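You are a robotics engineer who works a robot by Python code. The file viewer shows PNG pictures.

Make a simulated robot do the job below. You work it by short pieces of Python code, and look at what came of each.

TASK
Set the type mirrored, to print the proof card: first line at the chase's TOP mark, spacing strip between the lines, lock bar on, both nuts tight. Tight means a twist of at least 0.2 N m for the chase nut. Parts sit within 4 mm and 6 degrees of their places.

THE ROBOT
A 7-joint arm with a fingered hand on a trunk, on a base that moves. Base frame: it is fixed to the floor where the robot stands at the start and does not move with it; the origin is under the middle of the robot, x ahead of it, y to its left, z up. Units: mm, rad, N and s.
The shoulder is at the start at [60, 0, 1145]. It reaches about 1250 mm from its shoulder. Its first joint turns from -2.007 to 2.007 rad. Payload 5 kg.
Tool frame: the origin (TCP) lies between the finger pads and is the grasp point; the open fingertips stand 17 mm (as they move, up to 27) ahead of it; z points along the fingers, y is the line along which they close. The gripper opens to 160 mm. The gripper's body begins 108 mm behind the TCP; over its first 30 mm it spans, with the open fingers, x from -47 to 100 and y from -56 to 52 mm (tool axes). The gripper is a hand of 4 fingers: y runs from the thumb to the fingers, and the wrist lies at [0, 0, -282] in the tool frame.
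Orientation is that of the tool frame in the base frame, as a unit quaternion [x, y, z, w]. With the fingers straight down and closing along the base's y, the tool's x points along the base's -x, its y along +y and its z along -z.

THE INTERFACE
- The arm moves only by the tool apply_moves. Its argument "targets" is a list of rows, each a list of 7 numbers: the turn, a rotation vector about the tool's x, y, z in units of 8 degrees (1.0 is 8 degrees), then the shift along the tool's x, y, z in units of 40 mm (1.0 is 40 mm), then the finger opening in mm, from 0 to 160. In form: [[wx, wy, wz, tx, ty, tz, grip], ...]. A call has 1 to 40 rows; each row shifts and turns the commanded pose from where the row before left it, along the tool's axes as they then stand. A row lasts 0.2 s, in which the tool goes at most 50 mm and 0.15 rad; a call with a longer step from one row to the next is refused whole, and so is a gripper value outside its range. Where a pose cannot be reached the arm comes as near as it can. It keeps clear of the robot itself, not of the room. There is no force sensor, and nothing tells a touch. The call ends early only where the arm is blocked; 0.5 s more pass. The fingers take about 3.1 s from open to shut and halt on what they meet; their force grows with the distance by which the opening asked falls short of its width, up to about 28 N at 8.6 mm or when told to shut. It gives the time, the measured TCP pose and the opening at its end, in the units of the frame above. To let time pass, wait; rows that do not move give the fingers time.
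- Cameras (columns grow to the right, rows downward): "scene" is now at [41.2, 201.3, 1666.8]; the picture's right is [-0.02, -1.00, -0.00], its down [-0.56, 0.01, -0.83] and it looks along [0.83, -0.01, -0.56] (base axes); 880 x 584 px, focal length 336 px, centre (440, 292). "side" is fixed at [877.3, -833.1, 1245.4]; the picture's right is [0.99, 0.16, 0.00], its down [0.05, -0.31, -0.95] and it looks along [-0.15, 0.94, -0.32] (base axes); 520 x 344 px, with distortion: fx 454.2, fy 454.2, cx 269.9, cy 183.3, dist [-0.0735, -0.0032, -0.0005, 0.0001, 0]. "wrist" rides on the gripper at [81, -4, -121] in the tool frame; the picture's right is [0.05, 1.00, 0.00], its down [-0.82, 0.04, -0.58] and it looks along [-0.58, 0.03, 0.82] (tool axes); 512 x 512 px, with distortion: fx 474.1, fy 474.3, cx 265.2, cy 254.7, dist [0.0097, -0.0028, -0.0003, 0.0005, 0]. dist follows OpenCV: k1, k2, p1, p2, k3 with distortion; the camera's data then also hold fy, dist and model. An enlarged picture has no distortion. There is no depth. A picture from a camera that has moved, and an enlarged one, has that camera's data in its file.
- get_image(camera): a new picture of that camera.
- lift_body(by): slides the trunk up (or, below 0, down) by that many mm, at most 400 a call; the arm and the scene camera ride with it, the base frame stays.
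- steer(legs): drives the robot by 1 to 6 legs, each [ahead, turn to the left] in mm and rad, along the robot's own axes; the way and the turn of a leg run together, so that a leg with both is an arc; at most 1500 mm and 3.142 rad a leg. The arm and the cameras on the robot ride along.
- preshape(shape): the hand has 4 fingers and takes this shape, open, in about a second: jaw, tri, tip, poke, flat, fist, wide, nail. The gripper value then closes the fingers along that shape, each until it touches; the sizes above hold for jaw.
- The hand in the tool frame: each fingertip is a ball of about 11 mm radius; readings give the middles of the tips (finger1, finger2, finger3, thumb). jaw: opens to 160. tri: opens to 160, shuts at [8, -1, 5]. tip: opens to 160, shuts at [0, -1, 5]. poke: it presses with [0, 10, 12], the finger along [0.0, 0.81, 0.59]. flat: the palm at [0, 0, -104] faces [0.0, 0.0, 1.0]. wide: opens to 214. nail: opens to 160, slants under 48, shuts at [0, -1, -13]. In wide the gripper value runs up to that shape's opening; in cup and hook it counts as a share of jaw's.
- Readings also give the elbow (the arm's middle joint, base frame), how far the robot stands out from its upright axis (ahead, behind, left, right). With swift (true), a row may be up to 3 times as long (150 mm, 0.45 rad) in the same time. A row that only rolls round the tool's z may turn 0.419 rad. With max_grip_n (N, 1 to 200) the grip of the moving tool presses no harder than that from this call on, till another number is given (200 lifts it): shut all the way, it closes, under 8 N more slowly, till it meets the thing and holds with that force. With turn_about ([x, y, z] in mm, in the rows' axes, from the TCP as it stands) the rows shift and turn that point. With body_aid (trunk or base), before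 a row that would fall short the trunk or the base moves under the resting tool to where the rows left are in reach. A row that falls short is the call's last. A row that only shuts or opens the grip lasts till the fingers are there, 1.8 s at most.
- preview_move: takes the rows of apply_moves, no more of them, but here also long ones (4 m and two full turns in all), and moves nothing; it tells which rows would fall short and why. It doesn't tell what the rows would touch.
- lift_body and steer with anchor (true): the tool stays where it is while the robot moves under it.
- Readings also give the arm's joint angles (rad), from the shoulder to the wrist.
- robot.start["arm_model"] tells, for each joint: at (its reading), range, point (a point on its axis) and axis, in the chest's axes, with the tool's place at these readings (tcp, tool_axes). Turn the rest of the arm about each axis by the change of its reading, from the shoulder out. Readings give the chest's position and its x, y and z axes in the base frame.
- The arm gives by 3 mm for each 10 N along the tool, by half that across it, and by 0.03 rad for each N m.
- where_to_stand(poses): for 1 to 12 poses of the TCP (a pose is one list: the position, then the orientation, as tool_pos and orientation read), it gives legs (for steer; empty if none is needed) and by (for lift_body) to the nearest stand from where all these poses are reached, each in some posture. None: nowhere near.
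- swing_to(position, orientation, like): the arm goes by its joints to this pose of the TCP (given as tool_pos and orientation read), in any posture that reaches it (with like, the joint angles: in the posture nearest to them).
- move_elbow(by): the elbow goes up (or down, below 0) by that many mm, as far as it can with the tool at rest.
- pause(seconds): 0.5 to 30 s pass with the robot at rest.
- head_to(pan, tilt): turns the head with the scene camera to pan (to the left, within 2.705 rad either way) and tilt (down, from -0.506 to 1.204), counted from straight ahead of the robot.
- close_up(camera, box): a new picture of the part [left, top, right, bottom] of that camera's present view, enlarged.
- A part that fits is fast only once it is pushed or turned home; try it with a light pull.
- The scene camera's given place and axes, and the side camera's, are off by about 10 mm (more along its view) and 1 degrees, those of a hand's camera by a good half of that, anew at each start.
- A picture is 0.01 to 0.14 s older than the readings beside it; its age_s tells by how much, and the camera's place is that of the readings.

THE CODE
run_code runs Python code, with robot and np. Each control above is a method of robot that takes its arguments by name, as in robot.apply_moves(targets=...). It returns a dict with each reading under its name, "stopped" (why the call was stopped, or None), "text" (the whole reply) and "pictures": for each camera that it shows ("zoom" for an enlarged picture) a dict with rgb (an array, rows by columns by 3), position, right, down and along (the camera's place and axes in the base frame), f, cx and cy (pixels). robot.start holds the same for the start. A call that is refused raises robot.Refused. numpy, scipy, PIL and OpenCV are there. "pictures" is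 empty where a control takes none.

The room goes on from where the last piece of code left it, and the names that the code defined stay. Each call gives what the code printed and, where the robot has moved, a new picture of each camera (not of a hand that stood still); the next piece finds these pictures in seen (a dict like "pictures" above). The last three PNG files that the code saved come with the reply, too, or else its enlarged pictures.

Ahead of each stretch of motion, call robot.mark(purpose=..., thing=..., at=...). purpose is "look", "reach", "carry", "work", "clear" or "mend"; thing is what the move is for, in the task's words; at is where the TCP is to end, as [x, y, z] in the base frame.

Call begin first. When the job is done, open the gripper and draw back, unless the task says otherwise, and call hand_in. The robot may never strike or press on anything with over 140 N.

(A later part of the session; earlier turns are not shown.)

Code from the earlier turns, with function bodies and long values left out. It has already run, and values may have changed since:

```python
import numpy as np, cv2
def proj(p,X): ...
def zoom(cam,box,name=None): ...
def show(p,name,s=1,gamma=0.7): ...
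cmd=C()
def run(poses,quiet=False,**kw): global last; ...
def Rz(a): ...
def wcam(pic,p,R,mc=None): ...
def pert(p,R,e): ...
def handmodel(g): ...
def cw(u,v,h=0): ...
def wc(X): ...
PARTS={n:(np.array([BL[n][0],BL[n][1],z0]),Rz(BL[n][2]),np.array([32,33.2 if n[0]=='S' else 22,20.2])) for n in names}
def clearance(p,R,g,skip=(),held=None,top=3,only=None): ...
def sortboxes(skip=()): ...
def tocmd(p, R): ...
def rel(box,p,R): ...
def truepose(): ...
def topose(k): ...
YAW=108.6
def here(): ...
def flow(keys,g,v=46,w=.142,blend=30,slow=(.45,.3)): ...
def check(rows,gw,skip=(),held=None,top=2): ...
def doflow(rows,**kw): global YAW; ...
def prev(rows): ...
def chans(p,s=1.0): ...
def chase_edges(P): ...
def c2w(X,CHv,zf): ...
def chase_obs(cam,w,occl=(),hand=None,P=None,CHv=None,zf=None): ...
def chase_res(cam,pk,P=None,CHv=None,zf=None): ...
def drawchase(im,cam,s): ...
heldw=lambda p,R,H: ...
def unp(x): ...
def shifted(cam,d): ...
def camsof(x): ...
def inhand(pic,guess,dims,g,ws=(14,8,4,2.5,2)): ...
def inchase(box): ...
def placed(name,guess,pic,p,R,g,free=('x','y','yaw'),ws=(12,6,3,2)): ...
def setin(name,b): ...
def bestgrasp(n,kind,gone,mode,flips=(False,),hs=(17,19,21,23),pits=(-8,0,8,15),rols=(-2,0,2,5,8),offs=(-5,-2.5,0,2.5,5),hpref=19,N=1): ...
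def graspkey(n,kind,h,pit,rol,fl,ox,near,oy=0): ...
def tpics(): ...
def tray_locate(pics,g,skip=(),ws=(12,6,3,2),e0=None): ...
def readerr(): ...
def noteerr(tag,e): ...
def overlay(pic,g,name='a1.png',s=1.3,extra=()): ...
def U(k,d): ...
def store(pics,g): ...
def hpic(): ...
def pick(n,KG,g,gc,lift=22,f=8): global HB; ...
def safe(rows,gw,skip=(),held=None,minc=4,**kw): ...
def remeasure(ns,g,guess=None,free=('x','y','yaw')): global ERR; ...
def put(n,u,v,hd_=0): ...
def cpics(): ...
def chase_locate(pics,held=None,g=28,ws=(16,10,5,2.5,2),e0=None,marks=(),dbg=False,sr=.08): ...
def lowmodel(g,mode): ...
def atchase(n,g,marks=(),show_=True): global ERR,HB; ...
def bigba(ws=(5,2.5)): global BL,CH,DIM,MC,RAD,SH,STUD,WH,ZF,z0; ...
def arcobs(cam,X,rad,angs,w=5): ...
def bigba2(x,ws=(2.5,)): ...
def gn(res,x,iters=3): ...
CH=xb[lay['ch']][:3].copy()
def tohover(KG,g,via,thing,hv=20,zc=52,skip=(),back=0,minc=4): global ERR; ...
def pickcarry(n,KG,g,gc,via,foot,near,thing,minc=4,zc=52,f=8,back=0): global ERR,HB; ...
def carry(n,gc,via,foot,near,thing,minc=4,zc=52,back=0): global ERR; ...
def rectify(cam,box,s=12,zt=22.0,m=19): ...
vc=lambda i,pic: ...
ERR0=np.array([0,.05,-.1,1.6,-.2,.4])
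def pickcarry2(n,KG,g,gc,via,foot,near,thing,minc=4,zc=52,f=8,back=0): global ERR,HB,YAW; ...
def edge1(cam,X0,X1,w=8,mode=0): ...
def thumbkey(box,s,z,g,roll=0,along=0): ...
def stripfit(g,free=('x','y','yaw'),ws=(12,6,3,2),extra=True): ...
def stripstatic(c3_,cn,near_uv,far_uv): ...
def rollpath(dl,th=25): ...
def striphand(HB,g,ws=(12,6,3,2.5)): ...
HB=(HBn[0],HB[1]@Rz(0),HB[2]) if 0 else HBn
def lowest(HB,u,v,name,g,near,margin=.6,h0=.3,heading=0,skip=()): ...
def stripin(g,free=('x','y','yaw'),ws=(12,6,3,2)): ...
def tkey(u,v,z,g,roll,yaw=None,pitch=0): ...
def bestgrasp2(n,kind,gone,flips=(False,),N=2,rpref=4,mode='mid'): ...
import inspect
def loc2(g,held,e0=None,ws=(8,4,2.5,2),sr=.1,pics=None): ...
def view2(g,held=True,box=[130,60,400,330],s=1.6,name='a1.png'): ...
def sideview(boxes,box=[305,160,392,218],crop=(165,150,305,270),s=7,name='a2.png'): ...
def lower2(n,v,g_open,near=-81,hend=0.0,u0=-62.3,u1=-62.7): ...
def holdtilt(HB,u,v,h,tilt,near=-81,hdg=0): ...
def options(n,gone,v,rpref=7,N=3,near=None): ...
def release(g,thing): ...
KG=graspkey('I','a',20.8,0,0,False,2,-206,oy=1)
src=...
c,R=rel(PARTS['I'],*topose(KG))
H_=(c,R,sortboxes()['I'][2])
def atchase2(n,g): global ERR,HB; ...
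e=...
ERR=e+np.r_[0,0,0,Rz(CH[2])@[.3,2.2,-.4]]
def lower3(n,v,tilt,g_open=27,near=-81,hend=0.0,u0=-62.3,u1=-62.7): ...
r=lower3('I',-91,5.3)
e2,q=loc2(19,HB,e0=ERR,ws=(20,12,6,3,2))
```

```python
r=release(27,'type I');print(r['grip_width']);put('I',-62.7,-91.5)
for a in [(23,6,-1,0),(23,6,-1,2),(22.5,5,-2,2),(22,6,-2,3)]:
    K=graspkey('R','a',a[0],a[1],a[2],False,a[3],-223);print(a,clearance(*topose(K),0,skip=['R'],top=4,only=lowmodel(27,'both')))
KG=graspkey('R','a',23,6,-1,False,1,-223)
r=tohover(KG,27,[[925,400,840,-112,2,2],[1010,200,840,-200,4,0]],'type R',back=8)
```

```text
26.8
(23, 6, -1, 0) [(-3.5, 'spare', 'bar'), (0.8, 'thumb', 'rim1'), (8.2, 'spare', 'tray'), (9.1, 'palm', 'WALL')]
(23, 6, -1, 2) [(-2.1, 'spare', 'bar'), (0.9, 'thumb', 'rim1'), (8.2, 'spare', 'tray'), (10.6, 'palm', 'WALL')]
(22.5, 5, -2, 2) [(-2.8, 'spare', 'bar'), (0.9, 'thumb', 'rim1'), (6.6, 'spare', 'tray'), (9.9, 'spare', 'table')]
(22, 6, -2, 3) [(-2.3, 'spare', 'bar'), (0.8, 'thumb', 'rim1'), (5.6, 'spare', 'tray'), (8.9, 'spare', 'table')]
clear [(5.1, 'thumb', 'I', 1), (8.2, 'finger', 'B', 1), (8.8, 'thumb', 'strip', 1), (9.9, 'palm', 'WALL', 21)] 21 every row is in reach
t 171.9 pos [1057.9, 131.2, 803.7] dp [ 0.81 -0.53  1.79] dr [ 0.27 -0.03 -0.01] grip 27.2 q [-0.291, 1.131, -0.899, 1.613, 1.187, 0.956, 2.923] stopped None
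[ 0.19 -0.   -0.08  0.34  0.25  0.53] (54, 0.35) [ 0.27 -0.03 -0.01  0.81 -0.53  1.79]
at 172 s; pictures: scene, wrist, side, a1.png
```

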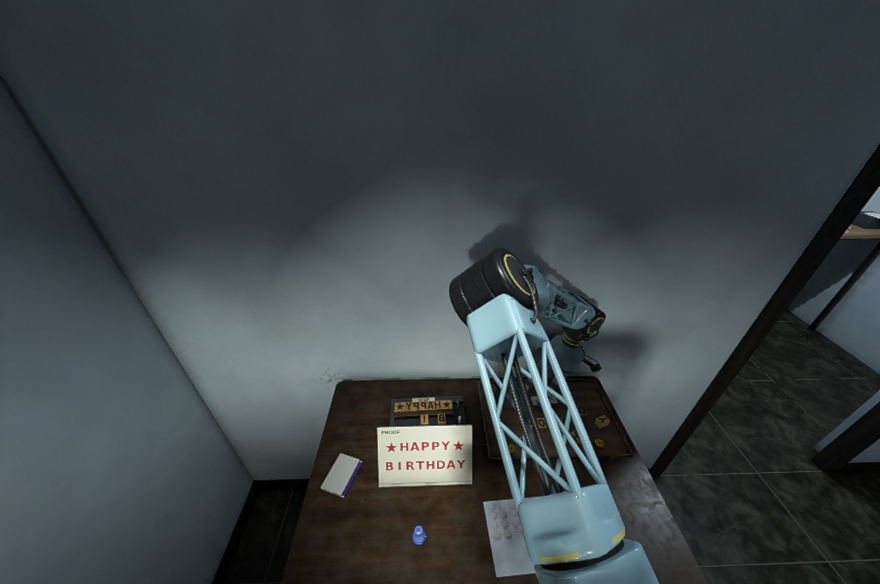

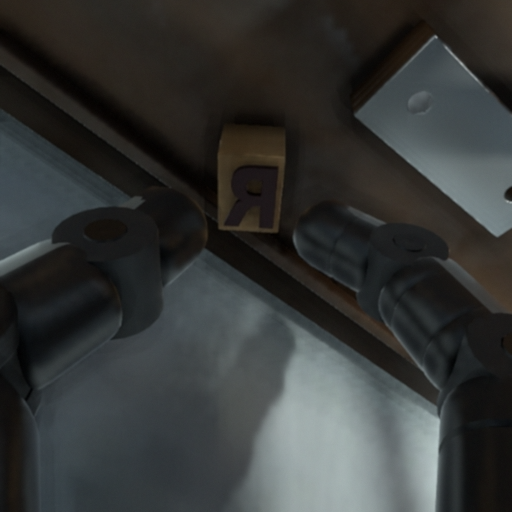

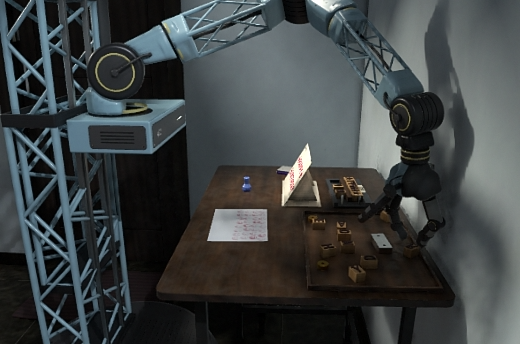

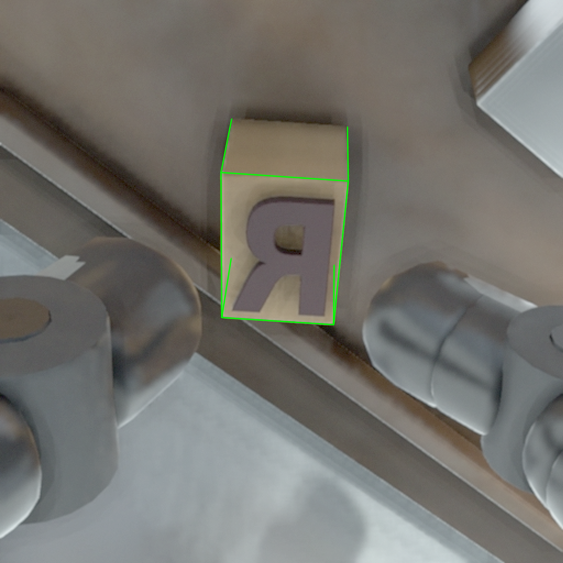

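```python
c,R=rel(PARTS['R'],*topose(KG));H_=(c,R,sortboxes()['R'][2])
for v in (-42,-44,-46):
  for t in (7,8,9,10):
    k=holdtilt(H_,-62.6,v,.2,t);print(v,t,clearance(*topose(k),27,skip=['R'],top=3))
r=pickcarry3('R',KG,27,16,[[1010,220,840,-198,4,0],[925,440,840,-105,5,6]],(-65,-45,14),9.5,'type R',back=8)
print(r['grip_width'])
def atchase2(n,g,crop=(130,80,270,230)):
    global HB,ERR
    HB,x_,q2=inhand(hpic(),HB,HB[2],g,ws=(10,5,2.5,2));cp=cpics()
    e=readerr()*[1,1,1,.5,.5,.5]+ERR0*[0,0,0,.5,.5,.5]
    e2,q3=loc2(g,HB,pics=cp,ws=(24,14,7,3,2))
    # slide the landmark fit along the line of sight to the read height
    cam=wcam(cp[0],*pert(cmd.p,cmd.R,e2));d=heldw(*pert(cmd.p,cmd.R,e2),HB)[0]+Rz(CH[2])@[16,0,0]-cam['position'];e3=e2.copy();e3[3:]+=d/d[2]*(e[5]-e2[5])
    print('hand',x_,q2,'\nread',readerr(),'\nloc2',e2,q3,inchase(heldw(*pert(cmd.p,cmd.R,e2),HB)),'\nmix',e3,inchase(heldw(*pert(cmd.p,cmd.R,e3),HB)))
    ERR=e3;view2(g);sideview([(heldw(*truepose(),HB),(0,255,255))],crop=crop);return e3
if r['grip_width']>17: e=atchase2('R',19)
```

```text
-42 7 [(-0.2, 'spare', 'H2'), (3.6, 'thumb', 'cLEFT'), (4.1, 'thumb', 'strip')]
-42 8 [(1.6, 'spare', 'H2'), (3.1, 'thumb', 'cLEFT'), (3.9, 'thumb', 'strip')]
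-42 9 [(2.6, 'thumb', 'cLEFT'), (3.3, 'spare', 'H2'), (3.8, 'thumb', 'strip')]
-42 10 [(2.1, 'thumb', 'cLEFT'), (3.7, 'thumb', 'strip'), (5.1, 'spare', 'H2')]
-44 7 [(-0.2, 'spare', 'H2'), (3.5, 'spare', 'S1'), (4.1, 'thumb', 'strip')]
-44 8 [(1.6, 'spare', 'H2'), (3.9, 'thumb', 'strip'), (4.6, 'thumb', 'cLEFT')]
-44 9 [(3.3, 'spare', 'H2'), (3.8, 'thumb', 'strip'), (4.1, 'thumb', 'cLEFT')]
-44 10 [(3.6, 'thumb', 'cLEFT'), (3.7, 'thumb', 'strip'), (5.1, 'spare', 'H2')]
-46 7 [(-0.2, 'spare', 'H2'), (2.5, 'spare', 'S1'), (2.8, 'finger', 'I')]
-46 8 [(1.6, 'spare', 'H2'), (3.5, 'finger', 'I'), (3.9, 'thumb', 'strip')]
-46 9 [(3.3, 'spare', 'H2'), (3.8, 'thumb', 'strip'), (4.3, 'finger', 'I')]
-46 10 [(3.7, 'thumb', 'strip'), (5.0, 'finger', 'I'), (5.1, 'spare', 'H2')]
clear [(1.3, 'held', 'rim1', 1), (2.1, 'held', 'cNEAR', 22), (3.2, 'held', 'strip', 22), (5.4, 'spare', 'bar', 1)] 22 every row is in reach
t 179.0 pos [873.5, 584.0, 800.5] dp [1.56 0.29 1.92] dr [ 0.22  0.07 -0.17] grip 19.0 q [-0.895, 0.958, -0.583, 1.698, 0.538, 0.822, 1.606] stopped None
19.0
hand [-2.59 -0.47 -0.02  1.03 -0.2  -0.75] (75, 0.44) 
read [ 0.22  0.07 -0.17  1.56  0.29  1.92] 
loc2 [ 0.17  0.11 -0.26  3.02  0.03  2.89] (91, 0.16) [-62.66 -45.37  19.07   0.05  -0.55 -11.89] 
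mix [ 0.17  0.11 -0.26  2.09 -0.39  1.16] [-63.64 -45.64  17.33   0.05  -0.55 -11.89]
at 179 s; pictures: scene, wrist, side, a1.png, a2.png
```

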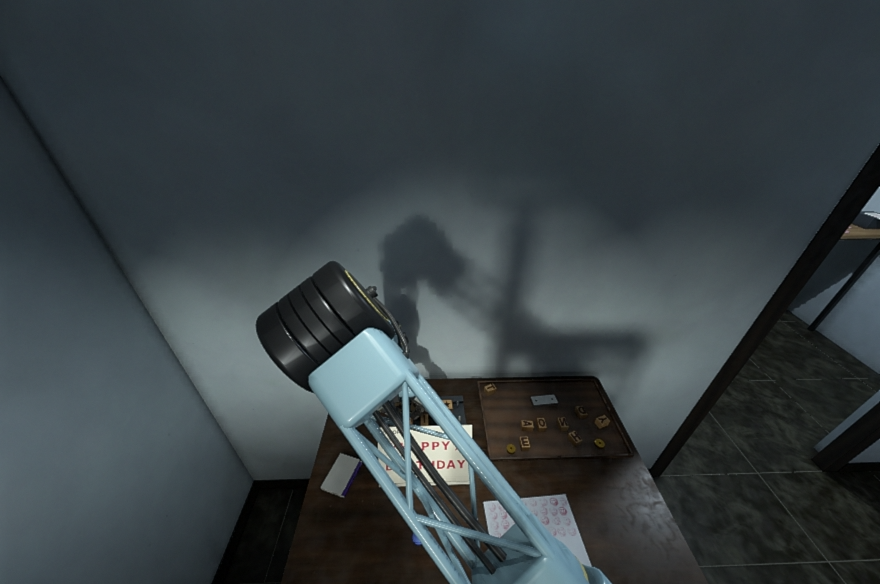

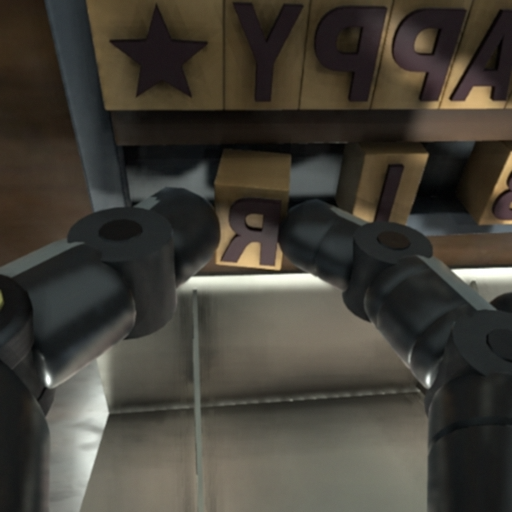

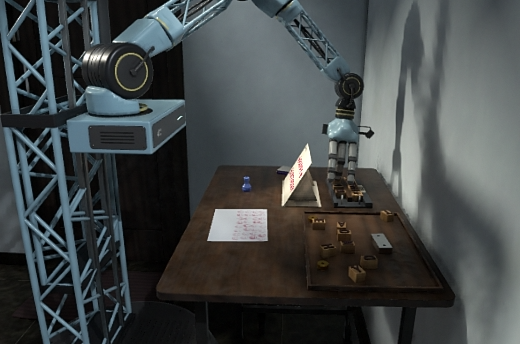

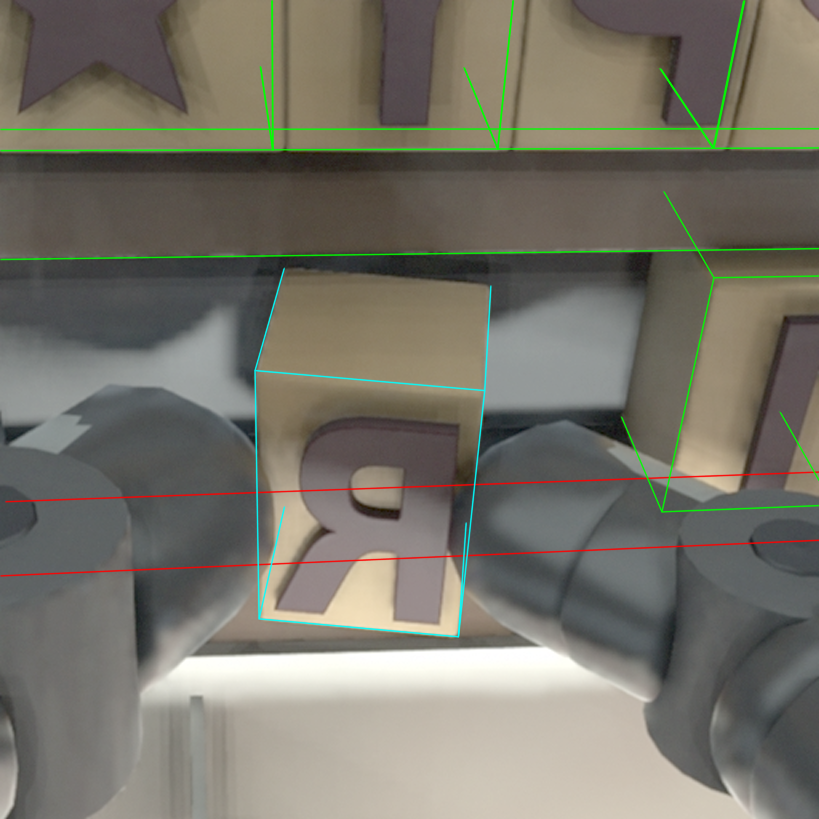

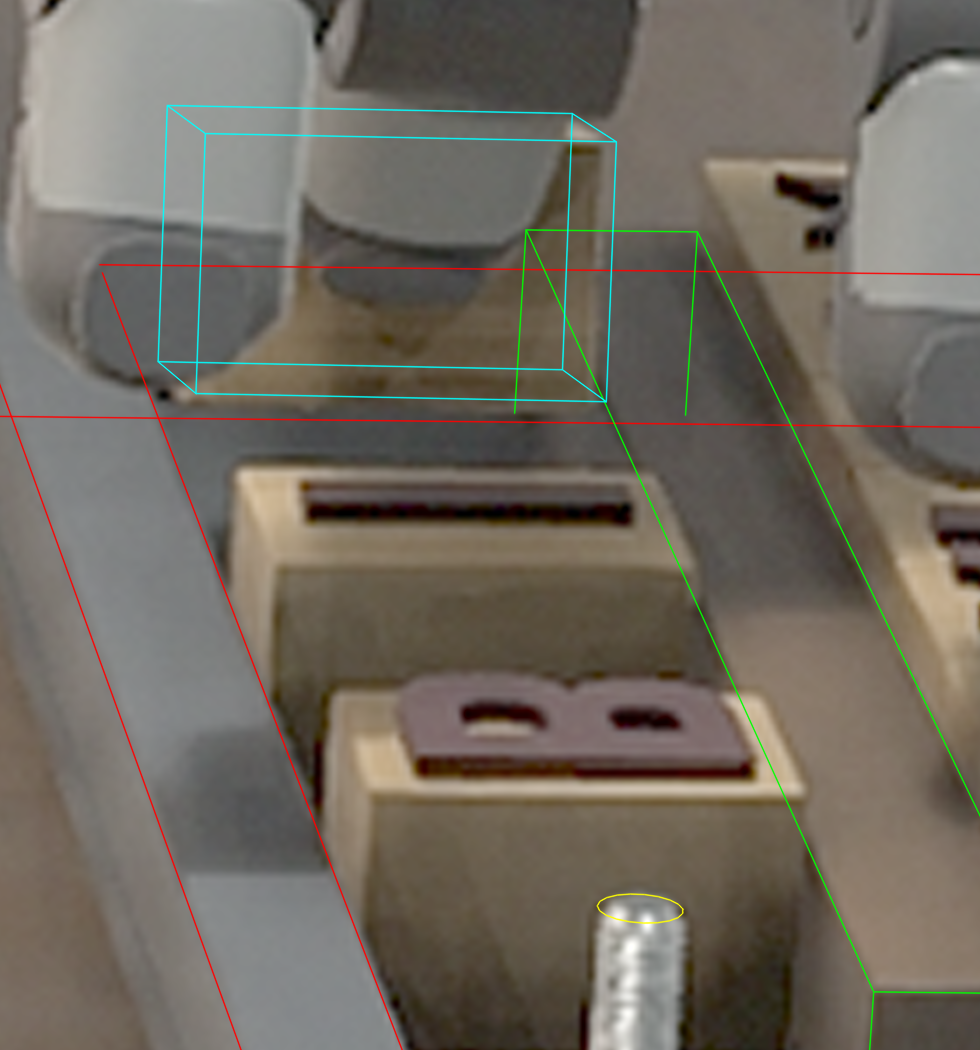

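```python
ERR=e+np.r_[0,0,0,Rz(CH[2])@[-.7,1.4,-.9]]
r=lower3('R',-45,11.3,hend=-.1)
print(inchase(heldw(*truepose(),HB)),readerr())
sideview([(heldw(*truepose(),HB),(0,255,255))],crop=(130,80,270,230));view2(19)
```

```text
[-64.34 -44.24  16.43   0.05  -0.55 -11.89] [874.62 584.   784.51 -81.87   5.41   7.77] [(3.0, 'spare', 'H2'), (4.2, 'thumb', 'cLEFT'), (4.7, 'thumb', 'strip')]
t 180.7 pos [875.7, 584.2, 786.5] dp [2.26 1.08 2.25] dr [ 0.07 -0.26 -0.09] grip 18.0 q [-0.887, 0.972, -0.571, 1.703, 0.553, 0.784, 1.597] stopped None
[-62.7  -44.79   2.05   0.    -0.   -11.3 ] [ 0.07 -0.26 -0.09  2.26  1.08  2.25]
at 181 s; pictures: scene, wrist, side, a2.png, a1.png
```

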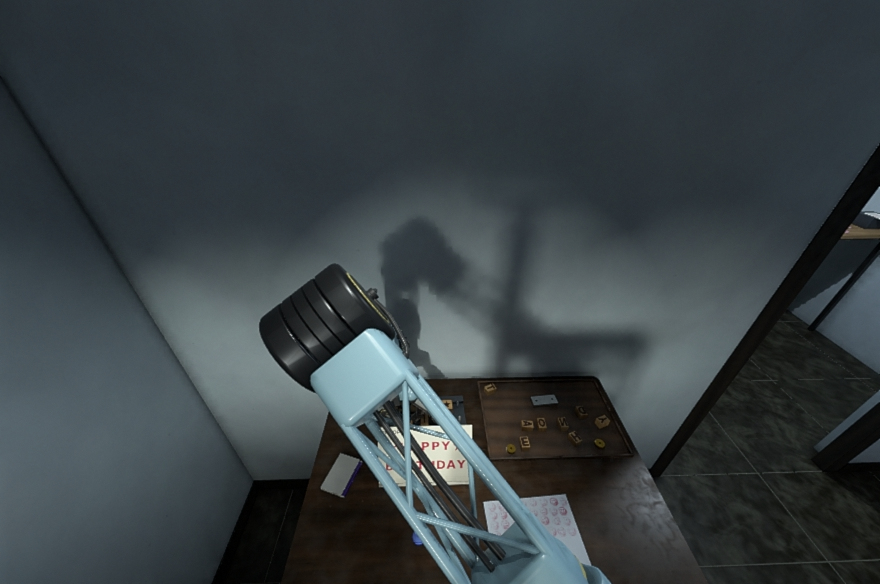

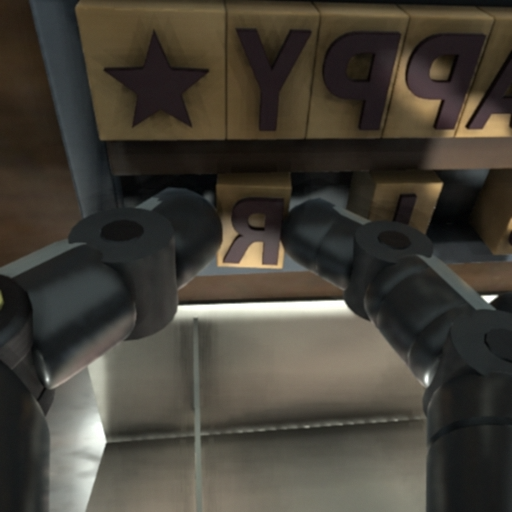

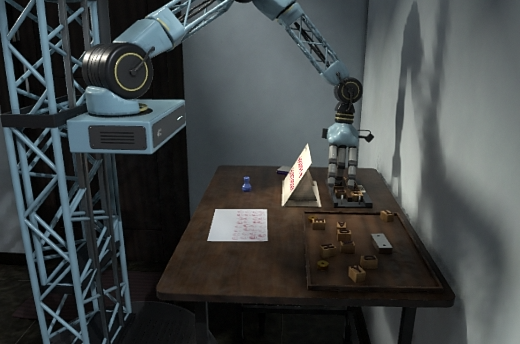

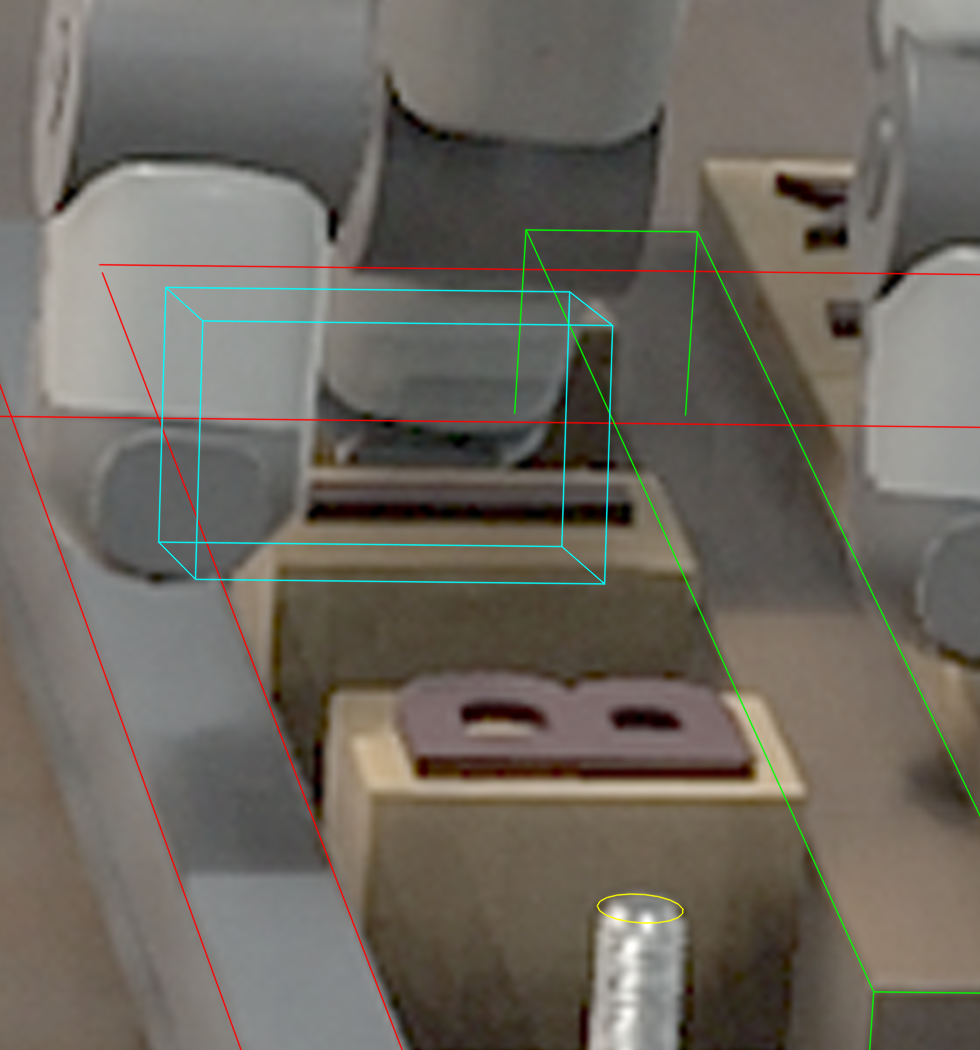

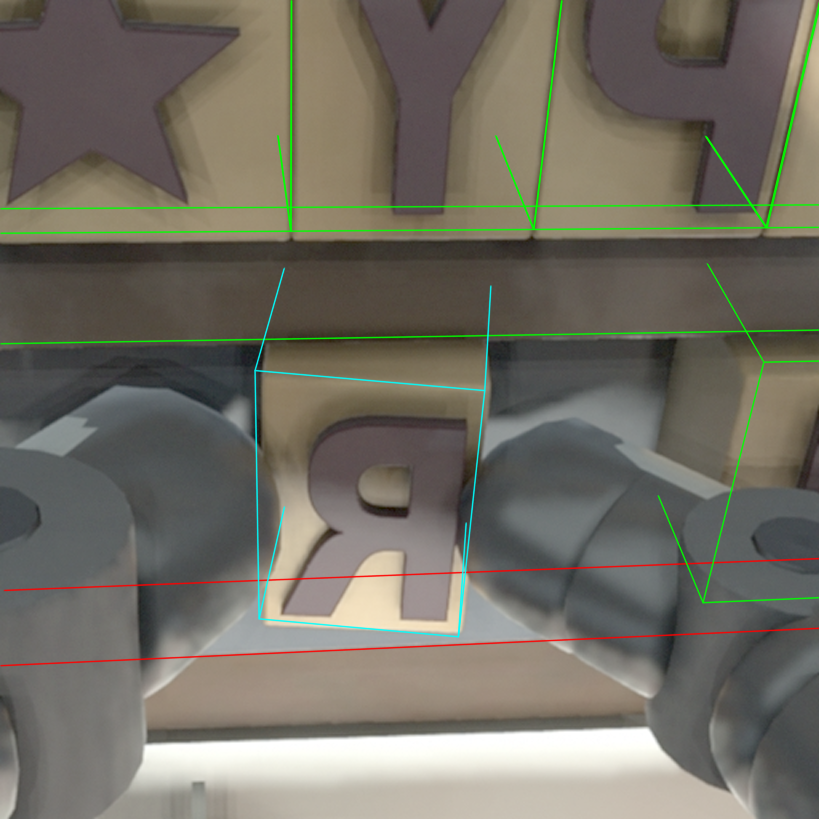

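```python
r=release(28,'type R');print(r['grip_width'],readerr());put('R',-62.7,-45)
def seamv(g,held=None,box=[60,0,480,200]):
    """shift along v of line 1's seams as seen against the model"""
    pic=zoom('wrist',box);cam=wcam(pic,*truepose());G=cv2.GaussianBlur(pic['rgb'].astype(np.float32).mean(2),(0,0),.7);out=[]
    from scipy.ndimage import map_coordinates
    vs=[wc(PARTS[n][0])[1]-PARTS[n][2][1]/2 for n in('S2','Y2','P2','P1','A1','H2')]
    ds=np.arange(-4,4.01,.1);tot=np.zeros(len(ds))
    for v in vs:
        us=np.r_[np.linspace(-31,-29.5,5),np.linspace(-24,-4,12)]
        P=np.array([[cw(u,v+d,20.3) for d in ds] for u in us]);uv=proj(cam,P.reshape(-1,3));ok=((uv>3)&(uv<np.array(G.shape[::-1])-3)).all(1).reshape(len(us),-1).all(1)
        if ok.sum()<4: continue
        pr=map_coordinates(G,[uv[:,1]-.5,uv[:,0]-.5],order=1).reshape(len(us),-1)[ok];pr=np.log(pr+3)
        sc=np.median(np.minimum(np.roll(pr,5,1),np.roll(pr,-5,1))-pr,0);sc[:5]=sc[-5:]=0;tot+=np.maximum(sc,0);out.append(round(ds[sc.argmax()],1))
    return -ds[tot.argmax()],out
def mixloc(g,held=None):
    global ERR
    cp=cpics();e=readerr()*[1,1,1,.5,.5,.5]+ERR0*[0,0,0,.5,.5,.5]
    e2,q3=loc2(g,held,pics=cp,ws=(24,14,7,3,2))
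    cam=wcam(cp[0],*pert(cmd.p,cmd.R,e2));T=wc(cmd.p);d=cw(-46,T[1],15.6)-cam['position'];e3=e2.copy();e3[3:]+=d/d[2]*(e[5]-.3-e2[5]);ERR=e3
    dv,o=seamv(g);ERR=e3+np.r_[0,0,0,Rz(CH[2])@[0,dv,0]];print('read',readerr(),'loc2',e2,q3,'seams',dv,o,'ERR',ERR)
mixloc(28)
p,R=truepose();print('thumb',wc(p+R@[0,-13-14,4]),'finger',wc(p+R@[0,25,6]),here())
view2(28,held=False,box=[60,0,480,420],s=1.6)
```

```text
28.4 [ 0.07 -0.26 -0.09  2.36  1.38  2.35]
read [ 0.07 -0.26 -0.09  2.36  1.38  2.35] loc2 [ 0.07 -0.18 -0.2  -1.83  2.06 -7.24] (82, 0.37) seams -2.4000000000000057 [np.float64(2.4), np.float64(2.3), np.float64(2.3), np.float64(2.4)] ERR [ 0.07 -0.18 -0.2   3.41  1.72  1.07]
thumb [-60.19 -13.39  22.12] finger [-60.71 -65.17  27.28] [876.85 584.84 785.33 -81.83   5.14   7.92]
at 182 s; pictures: scene, wrist, side, a1.png
```

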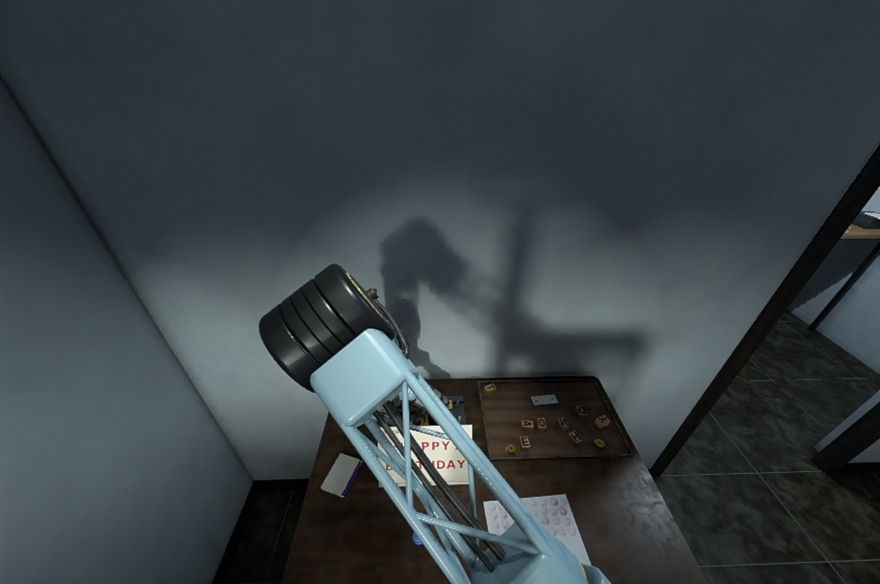

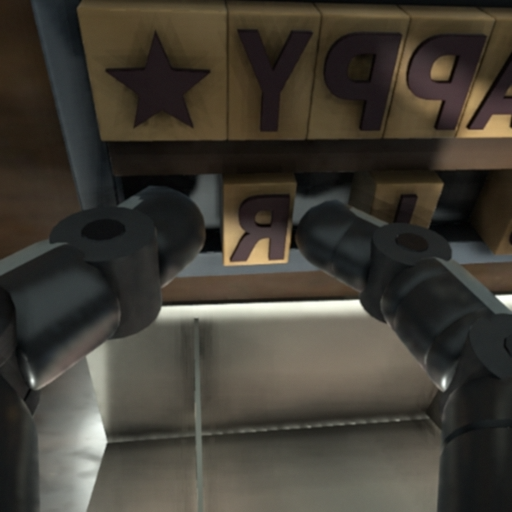

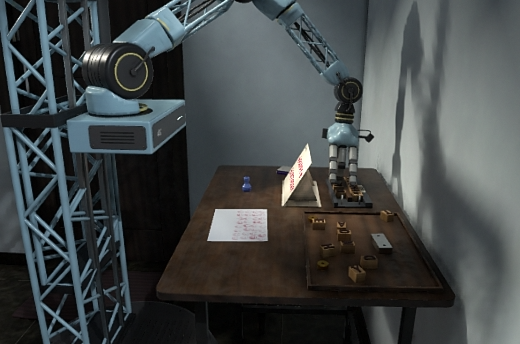

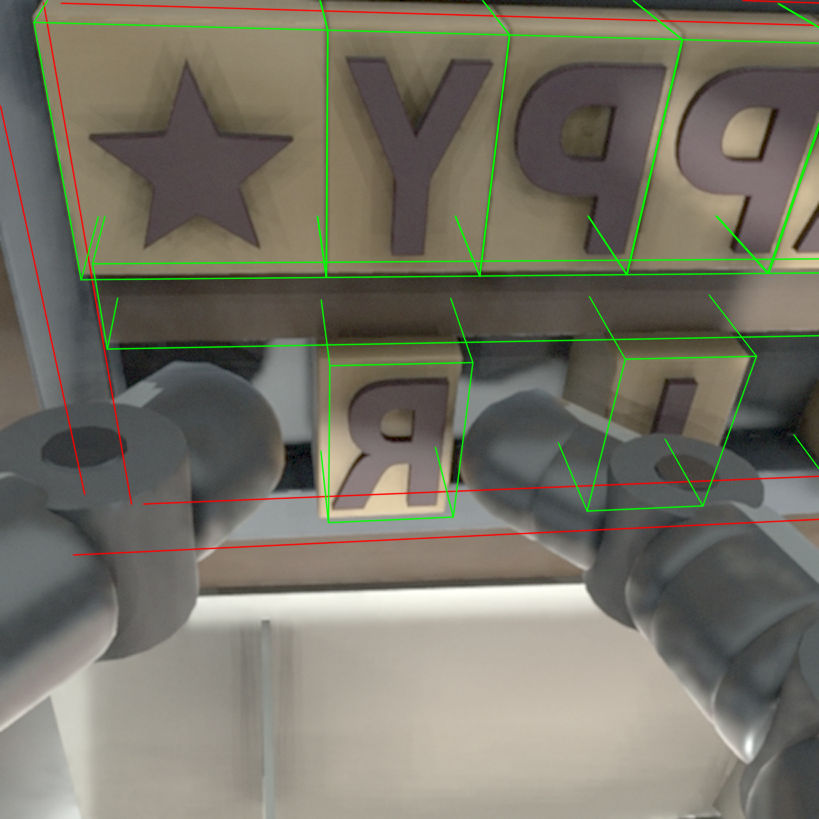

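```python
ERR=ERR+np.r_[0,0,0,Rz(CH[2])@[-.7,0,0]];put('R',-62.7,-43.3);put('I',-62.7,-90.3)
def thumbnow(g):
    p,R=truepose();return wc(p+R@[0,-13-g/2,4])
def pushrows(v0,v1,g,z=17.8,roll=23,u=-62.8,step=11,pitch=None,n1=4):
    t0=thumbnow(g);h=here();pitch=h[4]*.5 if pitch is None else pitch
    A=np.r_[t0,h[5],h[3],h[4]];B=np.r_[u,v0,z,roll,CH[2]-90,pitch];rows=[]
    for f in np.linspace(0,1,n1+1)[1:]:
        f=f*f*(3-2*f)*.6+.4*f;x=A+(B-A)*f;rows.append((tkey(x[0],x[1],x[2],g,x[3],x[4],x[5]),g))
    n=int(np.ceil(abs(v1-v0)/step))+1;w=np.ones(n);w[0]=.5;w[-1]=.5
    r2=[(tkey(u,v0+(v1-v0)*f,z,g,roll,CH[2]-90,pitch),g) for f in np.cumsum(w)/w.sum()]
    return rows,r2
r1,r2=pushrows(-16.5,-108,28)
print(check(r1,28),check(r1+r2,28,['R','I','B']),prev(r1+r2))
for q,g in r2[::3]+r2[-1:]:
    print(clearance(*topose(q),28,only={'finger':handmodel(28)['finger']},top=2))
robot.mark(purpose='work',thing='types R, I and B',at=[float(x) for x in r2[-1][0][:3]])
r=doflow(r1+r2)
print(readerr());view2(28,held=False,box=[60,0,480,420],s=1.6)
z=zoom('side',[305,160,392,218]);show(z,'a2.png',1.6)
```

```text
([(2.6, 'finger', 'R', 1), (2.8, 'thumb', 'R', 4), (2.8, 'thumb', 'cLEFT', 4), (3.4, 'thumb', 'strip', 1), (5.1, 'finger', 'I', 1), (5.1, 'thumb', 'cNEAR', 4)], 4) ([(2.8, 'thumb', 'cLEFT', 4), (3.4, 'thumb', 'strip', 1), (5.1, 'thumb', 'cNEAR', 4), (6.4, 'spare', 'H2', 1), (7.5, 'thumb', 'table', 4), (9.9, 'spare', 'S1', 1)], 14) every row is in reach
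[(6.9, 'finger', 'I'), (11.6, 'finger', 'R')]
[(3.6, 'finger', 'I'), (15.0, 'finger', 'strip')]
[(2.5, 'finger', 'B'), (15.0, 'finger', 'strip')]
[(5.0, 'finger', 'B'), (15.0, 'finger', 'strip')]
[(5.0, 'finger', 'B'), (15.0, 'finger', 'strip')]
t 185.4 pos [890.7, 493.7, 787.2] dp [3.95 1.33 0.7 ] dr [-0.01  0.    0.06] grip 29.2 q [-0.988, 1.049, -0.73, 1.759, 0.407, 0.752, 1.667] stopped None
[-0.01  0.    0.06  3.95  1.33  0.7 ]
at 185 s; pictures: scene, wrist, side, a1.png, a2.png
```

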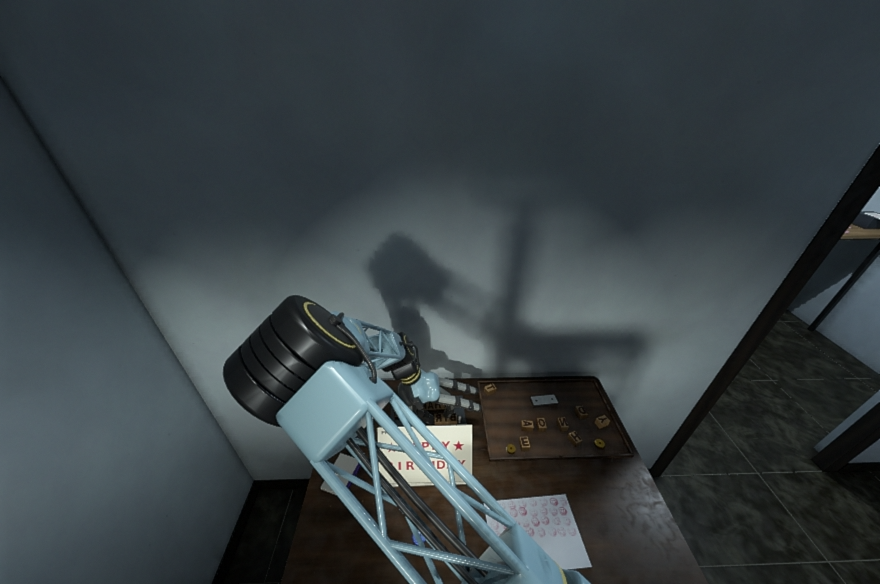

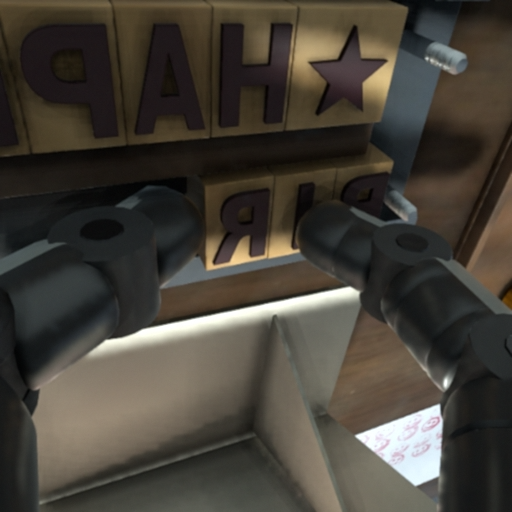

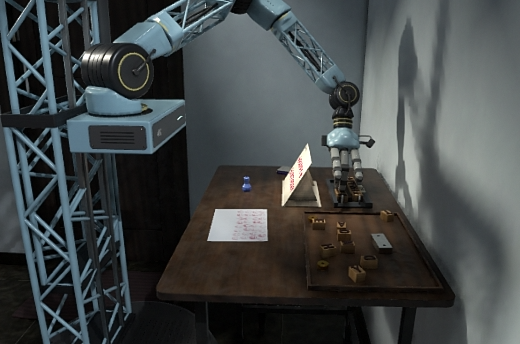

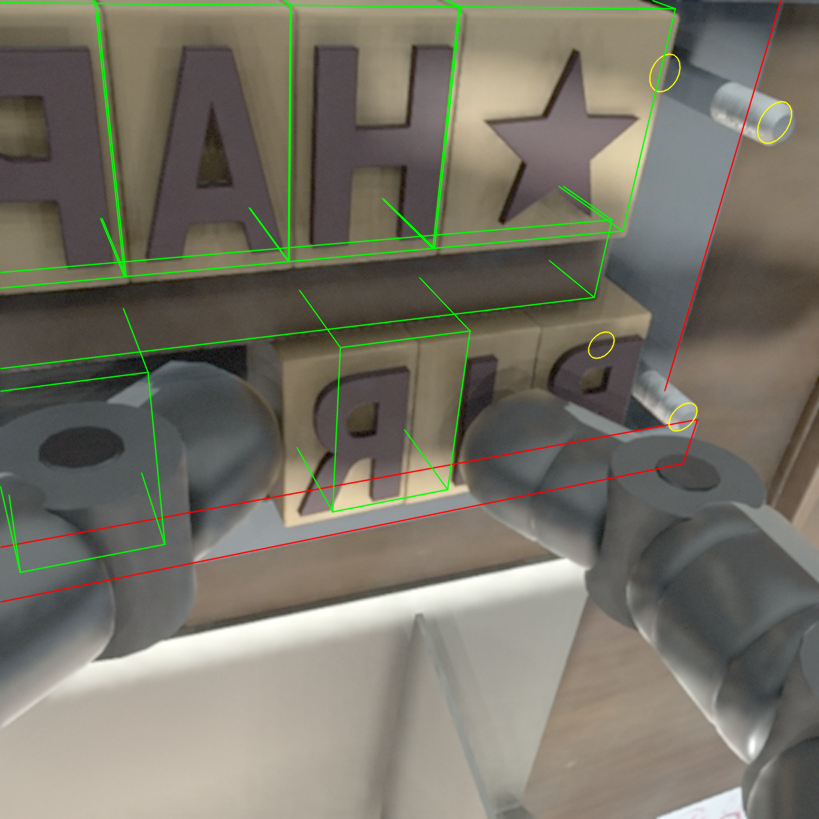

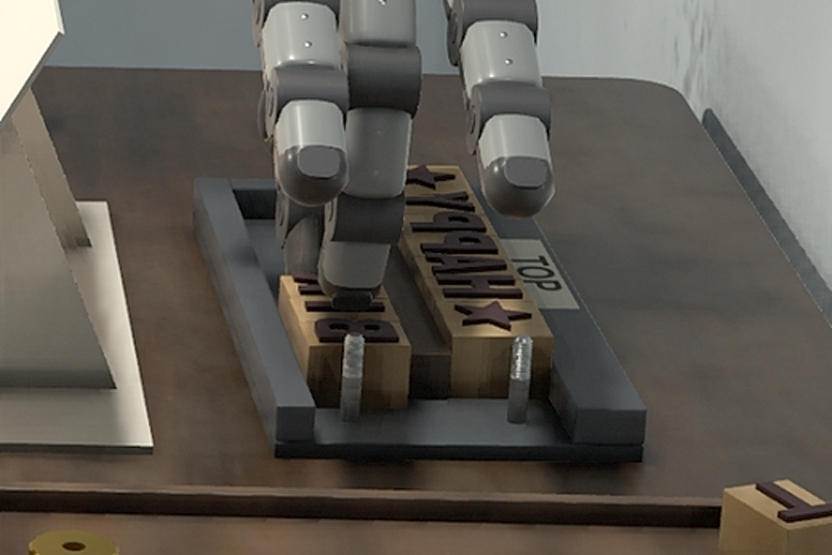

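```python
put('R',-62.7,-131.4);put('I',-62.7,-153.4);put('B',-62.7,-175.4)
def options(n,gone,v,rpref=7,N=3,near=None,tilts=(0,2,4,6,8)):
    for r_ in bestgrasp2(n,'a',gone,N=N,rpref=rpref):
        sc,fl,h,pit,rol,ox,oy,c=r_;K=graspkey(n,'a',h,pit,rol,fl,ox,near,oy=oy);print(n,r_[:7],c,K,clearance(*topose(K),0,skip=[n]+list(gone),top=2,only=lowmodel(27,'both')))
        c,R=rel(PARTS[n],*topose(K));H_=(c,R,sortboxes()[n][2])
        for t in tilts:
            k=holdtilt(H_,-62.6,v,.2,t);print('     tilt',t,k[3:],clearance(*topose(k),27,skip=[n]+list(gone),top=3))
options('T',[],-83,near=-149,N=2)
options('H1',['T'],-36,near=-61,N=2)
```

```text
T (2.22, False, 19, 0, 0, 0, 0) [(1.6, 'thumb', 'rim1'), (5.0, 'thumb', 'tray'), (8.3, 'thumb', 'table')] [1020.05  336.14  778.34 -149.42    0.      0.  ] [(1.6, 'thumb', 'rim1'), (5.0, 'thumb', 'tray')]
     tilt 0 [-80.75   0.     0.  ] [(-10.1, 'spare', 'S1'), (-6.4, 'spare', 'strip'), (-2.9, 'finger', 'R')]
     tilt 2 [-80.75  -0.     2.  ] [(-7.3, 'spare', 'S1'), (-2.7, 'spare', 'strip'), (-1.3, 'finger', 'R')]
     tilt 4 [-80.75  -0.     4.  ] [(-4.1, 'spare', 'S1'), (0.4, 'finger', 'R'), (0.9, 'spare', 'strip')]
     tilt 6 [-80.75  -0.     6.  ] [(-0.9, 'spare', 'S1'), (2.0, 'finger', 'R'), (3.3, 'thumb', 'cFLOOR')]
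     tilt 8 [-80.75  -0.     8.  ] [(2.5, 'spare', 'S1'), (2.7, 'thumb', 'cFLOOR'), (3.5, 'finger', 'R')]
T (2.2, False, 19, 0, 2, 0, 1) [(1.6, 'thumb', 'rim1'), (4.0, 'thumb', 'tray'), (7.4, 'thumb', 'table')] [1019.34  335.72  778.33 -149.42    0.      2.  ] [(1.6, 'thumb', 'rim1'), (4.0, 'thumb', 'tray')]
     tilt 0 [-80.75   0.     2.  ] [(-7.3, 'spare', 'S1'), (-3.1, 'spare', 'strip'), (-2.8, 'finger', 'R')]
     tilt 2 [-80.75   0.     4.  ] [(-3.9, 'spare', 'S1'), (-1.1, 'finger', 'R'), (0.6, 'spare', 'strip')]
     tilt 4 [-80.75  -0.     6.  ] [(-1.0, 'spare', 'S1'), (0.4, 'finger', 'R'), (3.1, 'thumb', 'cFLOOR')]
     tilt 6 [-80.75  -0.     8.  ] [(2.0, 'finger', 'R'), (2.3, 'spare', 'S1'), (2.5, 'thumb', 'cFLOOR')]
     tilt 8 [-80.75   0.    10.  ] [(1.9, 'thumb', 'cFLOOR'), (3.6, 'finger', 'R'), (3.8, 'thumb', 'strip')]
H1 (np.float64(2.42), False, 19, 0, 7, 0, 0) [(1.6, 'thumb', 'tray'), (5.0, 'thumb', 'table'), (9.5, 'mid', 'Y1')] [869.3   99.96 778.3  -61.42   0.     7.  ] [(1.6, 'thumb', 'tray'), (2.9, 'spare', 'Y1')]
     tilt 0 [-80.75   0.     7.  ] [(-2.2, 'thumb', 'cLEFT'), (-0.3, 'spare', 'H2'), (1.8, 'thumb', 'cFLOOR')]
     tilt 2 [-80.75   0.     9.  ] [(-2.9, 'thumb', 'cLEFT'), (1.3, 'thumb', 'cFLOOR'), (3.2, 'spare', 'H2')]
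     tilt 4 [-80.75   0.    11.  ] [(-3.7, 'thumb', 'cLEFT'), (0.7, 'thumb', 'cFLOOR'), (3.7, 'thumb', 'strip')]
     tilt 6 [-80.75   0.    13.  ] [(-4.5, 'thumb', 'cLEFT'), (0.2, 'thumb', 'cFLOOR'), (3.7, 'thumb', 'strip')]
     tilt 8 [-80.75   0.    15.  ] [(-5.4, 'thumb', 'cLEFT'), (-0.4, 'thumb', 'cFLOOR'), (3.7, 'thumb', 'strip')]
H1 (2.38, False, 19, 0, 4, 0, 0) [(3.0, 'thumb', 'tray'), (4.7, 'mid', 'Y1'), (6.4, 'thumb', 'table')] [869.43  99.73 778.32 -61.42   0.     4.  ] [(-0.9, 'spare', 'Y1'), (3.0, 'thumb', 'tray')]
     tilt 0 [-80.75   0.     4.  ] [(-4.8, 'spare', 'H2'), (-1.5, 'thumb', 'cLEFT'), (0.2, 'spare', 'A1')]
     tilt 2 [-80.75   0.     6.  ] [(-2.3, 'thumb', 'cLEFT'), (-1.5, 'spare', 'H2'), (2.1, 'spare', 'A1')]
     tilt 4 [-80.75  -0.     8.  ] [(-3.2, 'thumb', 'cLEFT'), (1.9, 'spare', 'H2'), (2.1, 'thumb', 'cFLOOR')]
     tilt 6 [-80.75  -0.    10.  ] [(-4.0, 'thumb', 'cLEFT'), (1.5, 'thumb', 'cFLOOR'), (3.8, 'thumb', 'strip')]
     tilt 8 [-80.75  -0.    12.  ] [(-4.8, 'thumb', 'cLEFT'), (0.9, 'thumb', 'cFLOOR'), (3.7, 'thumb', 'strip')]
at 185 s; pictures: none, as the robot has not moved
```

```python
for a in [(20,0,3,0,1),(21,0,4,0,1),(21,0,5,0,1),(21.5,-3,4,0,1)]:
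    K=graspkey('T','a',a[0],a[1],a[2],False,a[3],-149,oy=a[4]);print(a,clearance(*topose(K),0,skip=['T'],top=4,only=lowmodel(27,'both')))
KG=graspkey('T','a',21,0,4,False,0,-149,oy=1)
def easeoff(d=2.5):
    h=here();k=h.copy();k[:3]+=Rz(CH[2])@[0,d,1.5];return k
def tohover2(KG,g,via,thing,first=(),hv=20,zc=52,skip=(),back=0,minc=4,g0=None):
    """as tohover, but the way starts with the keys in first; the aim's correction fades to the usual one"""
    global ERR,YAW
    robot.mark(purpose='reach',thing=thing,at=[float(v) for v in KG[:3]]);g0=cmd.g if g0 is None else g0
    rows=flow(list(first)+via+[U(KG,hv+35)-[back,0,0,0,0,0],U(KG,hv)],lambda s:g0 if s<.15 else g)
    c,n=check(rows,g,skip);c2=[x for x in c if 2<x[3]<n-1 or x[2] in('WALL','card')];t=prev(rows);print('clear',c[:5],n,t)
    if t!='every row is in reach' or (c2 and c2[0][0]<minc): raise RuntimeError('not safe')
    e0=ERR.copy();P=[]
    for i,(q,gg) in enumerate(rows):
        ERR=e0+(ERR0-e0)*min(1,i/(len(rows)*.6));P.append((*tocmd(*topose(q)),gg))
    r=run(P);YAW=rows[-1][0][3]
    tp=tpics();e,q=tray_locate(tp,g,e0=(readerr()+ERR0)/2);print(e,q,readerr());ERR=e;noteerr('hover',e);store(tp,g);overlay(tp[0],g,s=1.1);return r
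k0=easeoff(4);k0[2]+=6;k1=U(k0,44);k1[5]=16
r=tohover2(KG,27,[[945,410,842,-115,0,8]],'type T',first=[k0,k1],back=6)
```

```text
(20, 0, 3, 0, 1) [(2.0, 'thumb', 'rim1'), (2.6, 'wrist', 'WALL'), (4.5, 'thumb', 'tray'), (7.9, 'thumb', 'table')]
(21, 0, 4, 0, 1) [(-2.0, 'wrist', 'WALL'), (2.4, 'thumb', 'rim1'), (5.0, 'thumb', 'tray'), (8.4, 'thumb', 'table')]
(21, 0, 5, 0, 1) [(-6.6, 'wrist', 'WALL'), (2.0, 'thumb', 'rim1'), (4.6, 'thumb', 'tray'), (7.9, 'thumb', 'table')]
(21.5, -3, 4, 0, 1) [(2.7, 'thumb', 'rim1'), (3.9, 'wrist', 'WALL'), (5.3, 'thumb', 'tray'), (8.6, 'thumb', 'table')]
clear [(-2.0, 'wrist', 'WALL', 12), (3.3, 'thumb', 'R', 1), (8.1, 'thumb', 'strip', 1), (10.8, 'thumb', 'cNEAR', 1), (11.7, 'thumb', 'T', 12)] 12 every row is in reach
Traceback (most recent call last):
  File "code111", line 19, in <module>
    r=tohover2(KG,27,[[945,410,842,-115,0,8]],'type T',first=[k0,k1],back=6)
  File "code111", line 12, in tohover2
    if t!='every row is in reach' or (c2 and c2[0][0]<minc): raise RuntimeError('not safe')
                                                             ^^^^^^^^^^^^^^^^^^^^^^^^^^^^^^
RuntimeError: not safe
at 185 s; pictures: scene, wrist, side
```

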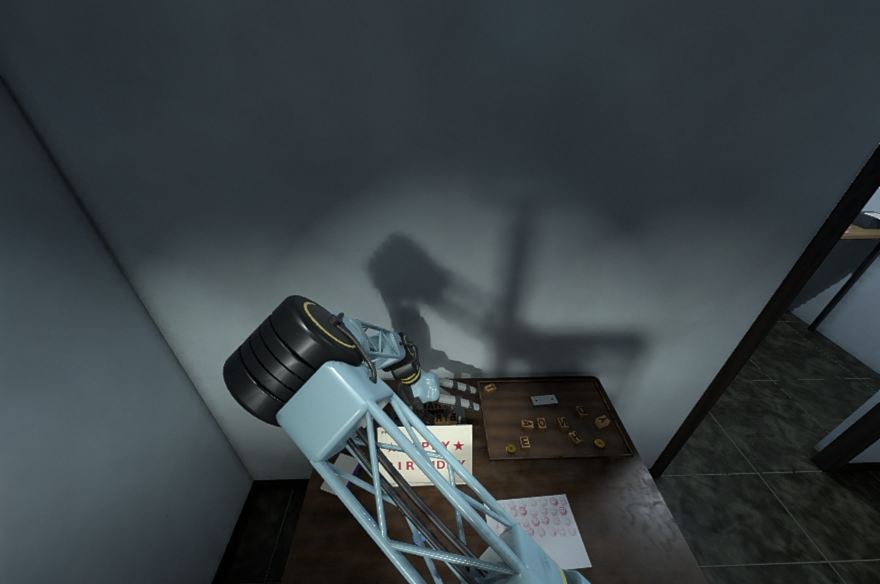

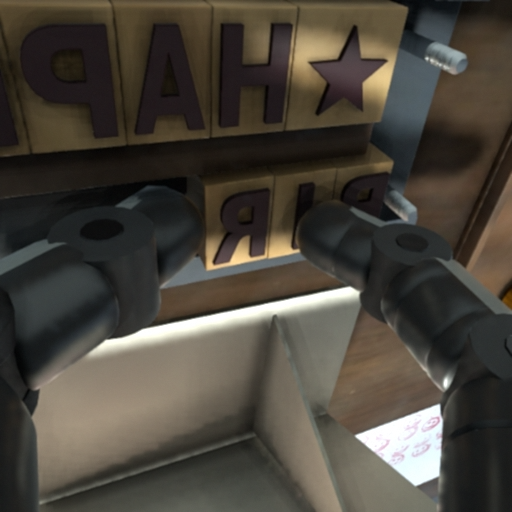

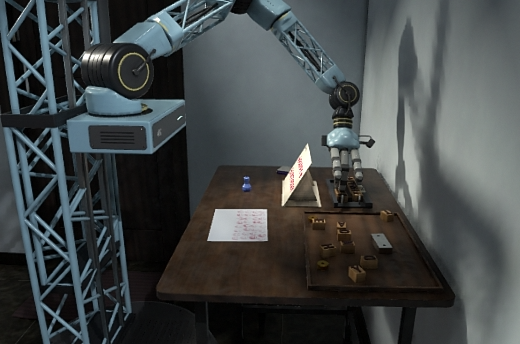

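```python
KG=graspkey('T','a',21,-3,1.5,False,0,-149,oy=.5);print(clearance(*topose(KG),0,skip=['T'],top=4,only=lowmodel(27,'both')))
c,R=rel(PARTS['T'],*topose(KG));H_=(c,R,sortboxes()['T'][2])
for v in (-80,-82):
  for t in (4,5,6):
    k=holdtilt(H_,-62.6,v,.2,t);print(v,t,clearance(*topose(k),27,skip=['T'],top=4))
r=tohover2(KG,27,[[945,410,842,-115,-2,7]],'type T',first=[k0,k1],back=6)
```

```text
[(2.9, 'thumb', 'rim1'), (6.0, 'thumb', 'tray'), (9.3, 'thumb', 'table'), (11.1, 'thumb', 'rim2')]
-80 4 [(1.5, 'spare', 'S1'), (4.4, 'finger', 'R'), (4.4, 'thumb', 'strip'), (5.0, 'thumb', 'cFLOOR')]
-80 5 [(3.2, 'spare', 'S1'), (4.3, 'thumb', 'strip'), (4.7, 'thumb', 'cFLOOR'), (5.2, 'finger', 'R')]
-80 6 [(4.2, 'thumb', 'strip'), (4.4, 'thumb', 'cFLOOR'), (5.0, 'spare', 'S1'), (5.9, 'finger', 'R')]
-82 4 [(1.5, 'spare', 'S1'), (2.7, 'finger', 'R'), (4.4, 'thumb', 'strip'), (5.0, 'thumb', 'cFLOOR')]
-82 5 [(3.2, 'spare', 'S1'), (3.5, 'finger', 'R'), (4.3, 'thumb', 'strip'), (4.7, 'thumb', 'cFLOOR')]
-82 6 [(4.2, 'thumb', 'strip'), (4.3, 'finger', 'R'), (4.4, 'thumb', 'cFLOOR'), (5.0, 'spare', 'S1')]
clear [(2.8, 'thumb', 'R', 1), (7.6, 'thumb', 'strip', 1), (10.2, 'thumb', 'cNEAR', 1), (11.0, 'finger', 'I', 1), (11.2, 'thumb', 'WALL', 13)] 13 every row is in reach
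t 188.4 pos [1021.1, 336.8, 802.3] dp [3.1  0.42 2.37] dr [ 0.03 -0.21 -0.28] grip 27.3 q [-0.578, 1.045, -0.778, 1.665, 0.88, 0.817, 2.147] stopped None
[-0.07 -0.11 -0.2   2.41  1.17  1.18] (55, 0.32) [ 0.03 -0.21 -0.28  3.1   0.42  2.37]
at 188 s; pictures: scene, wrist, side, a1.png
```

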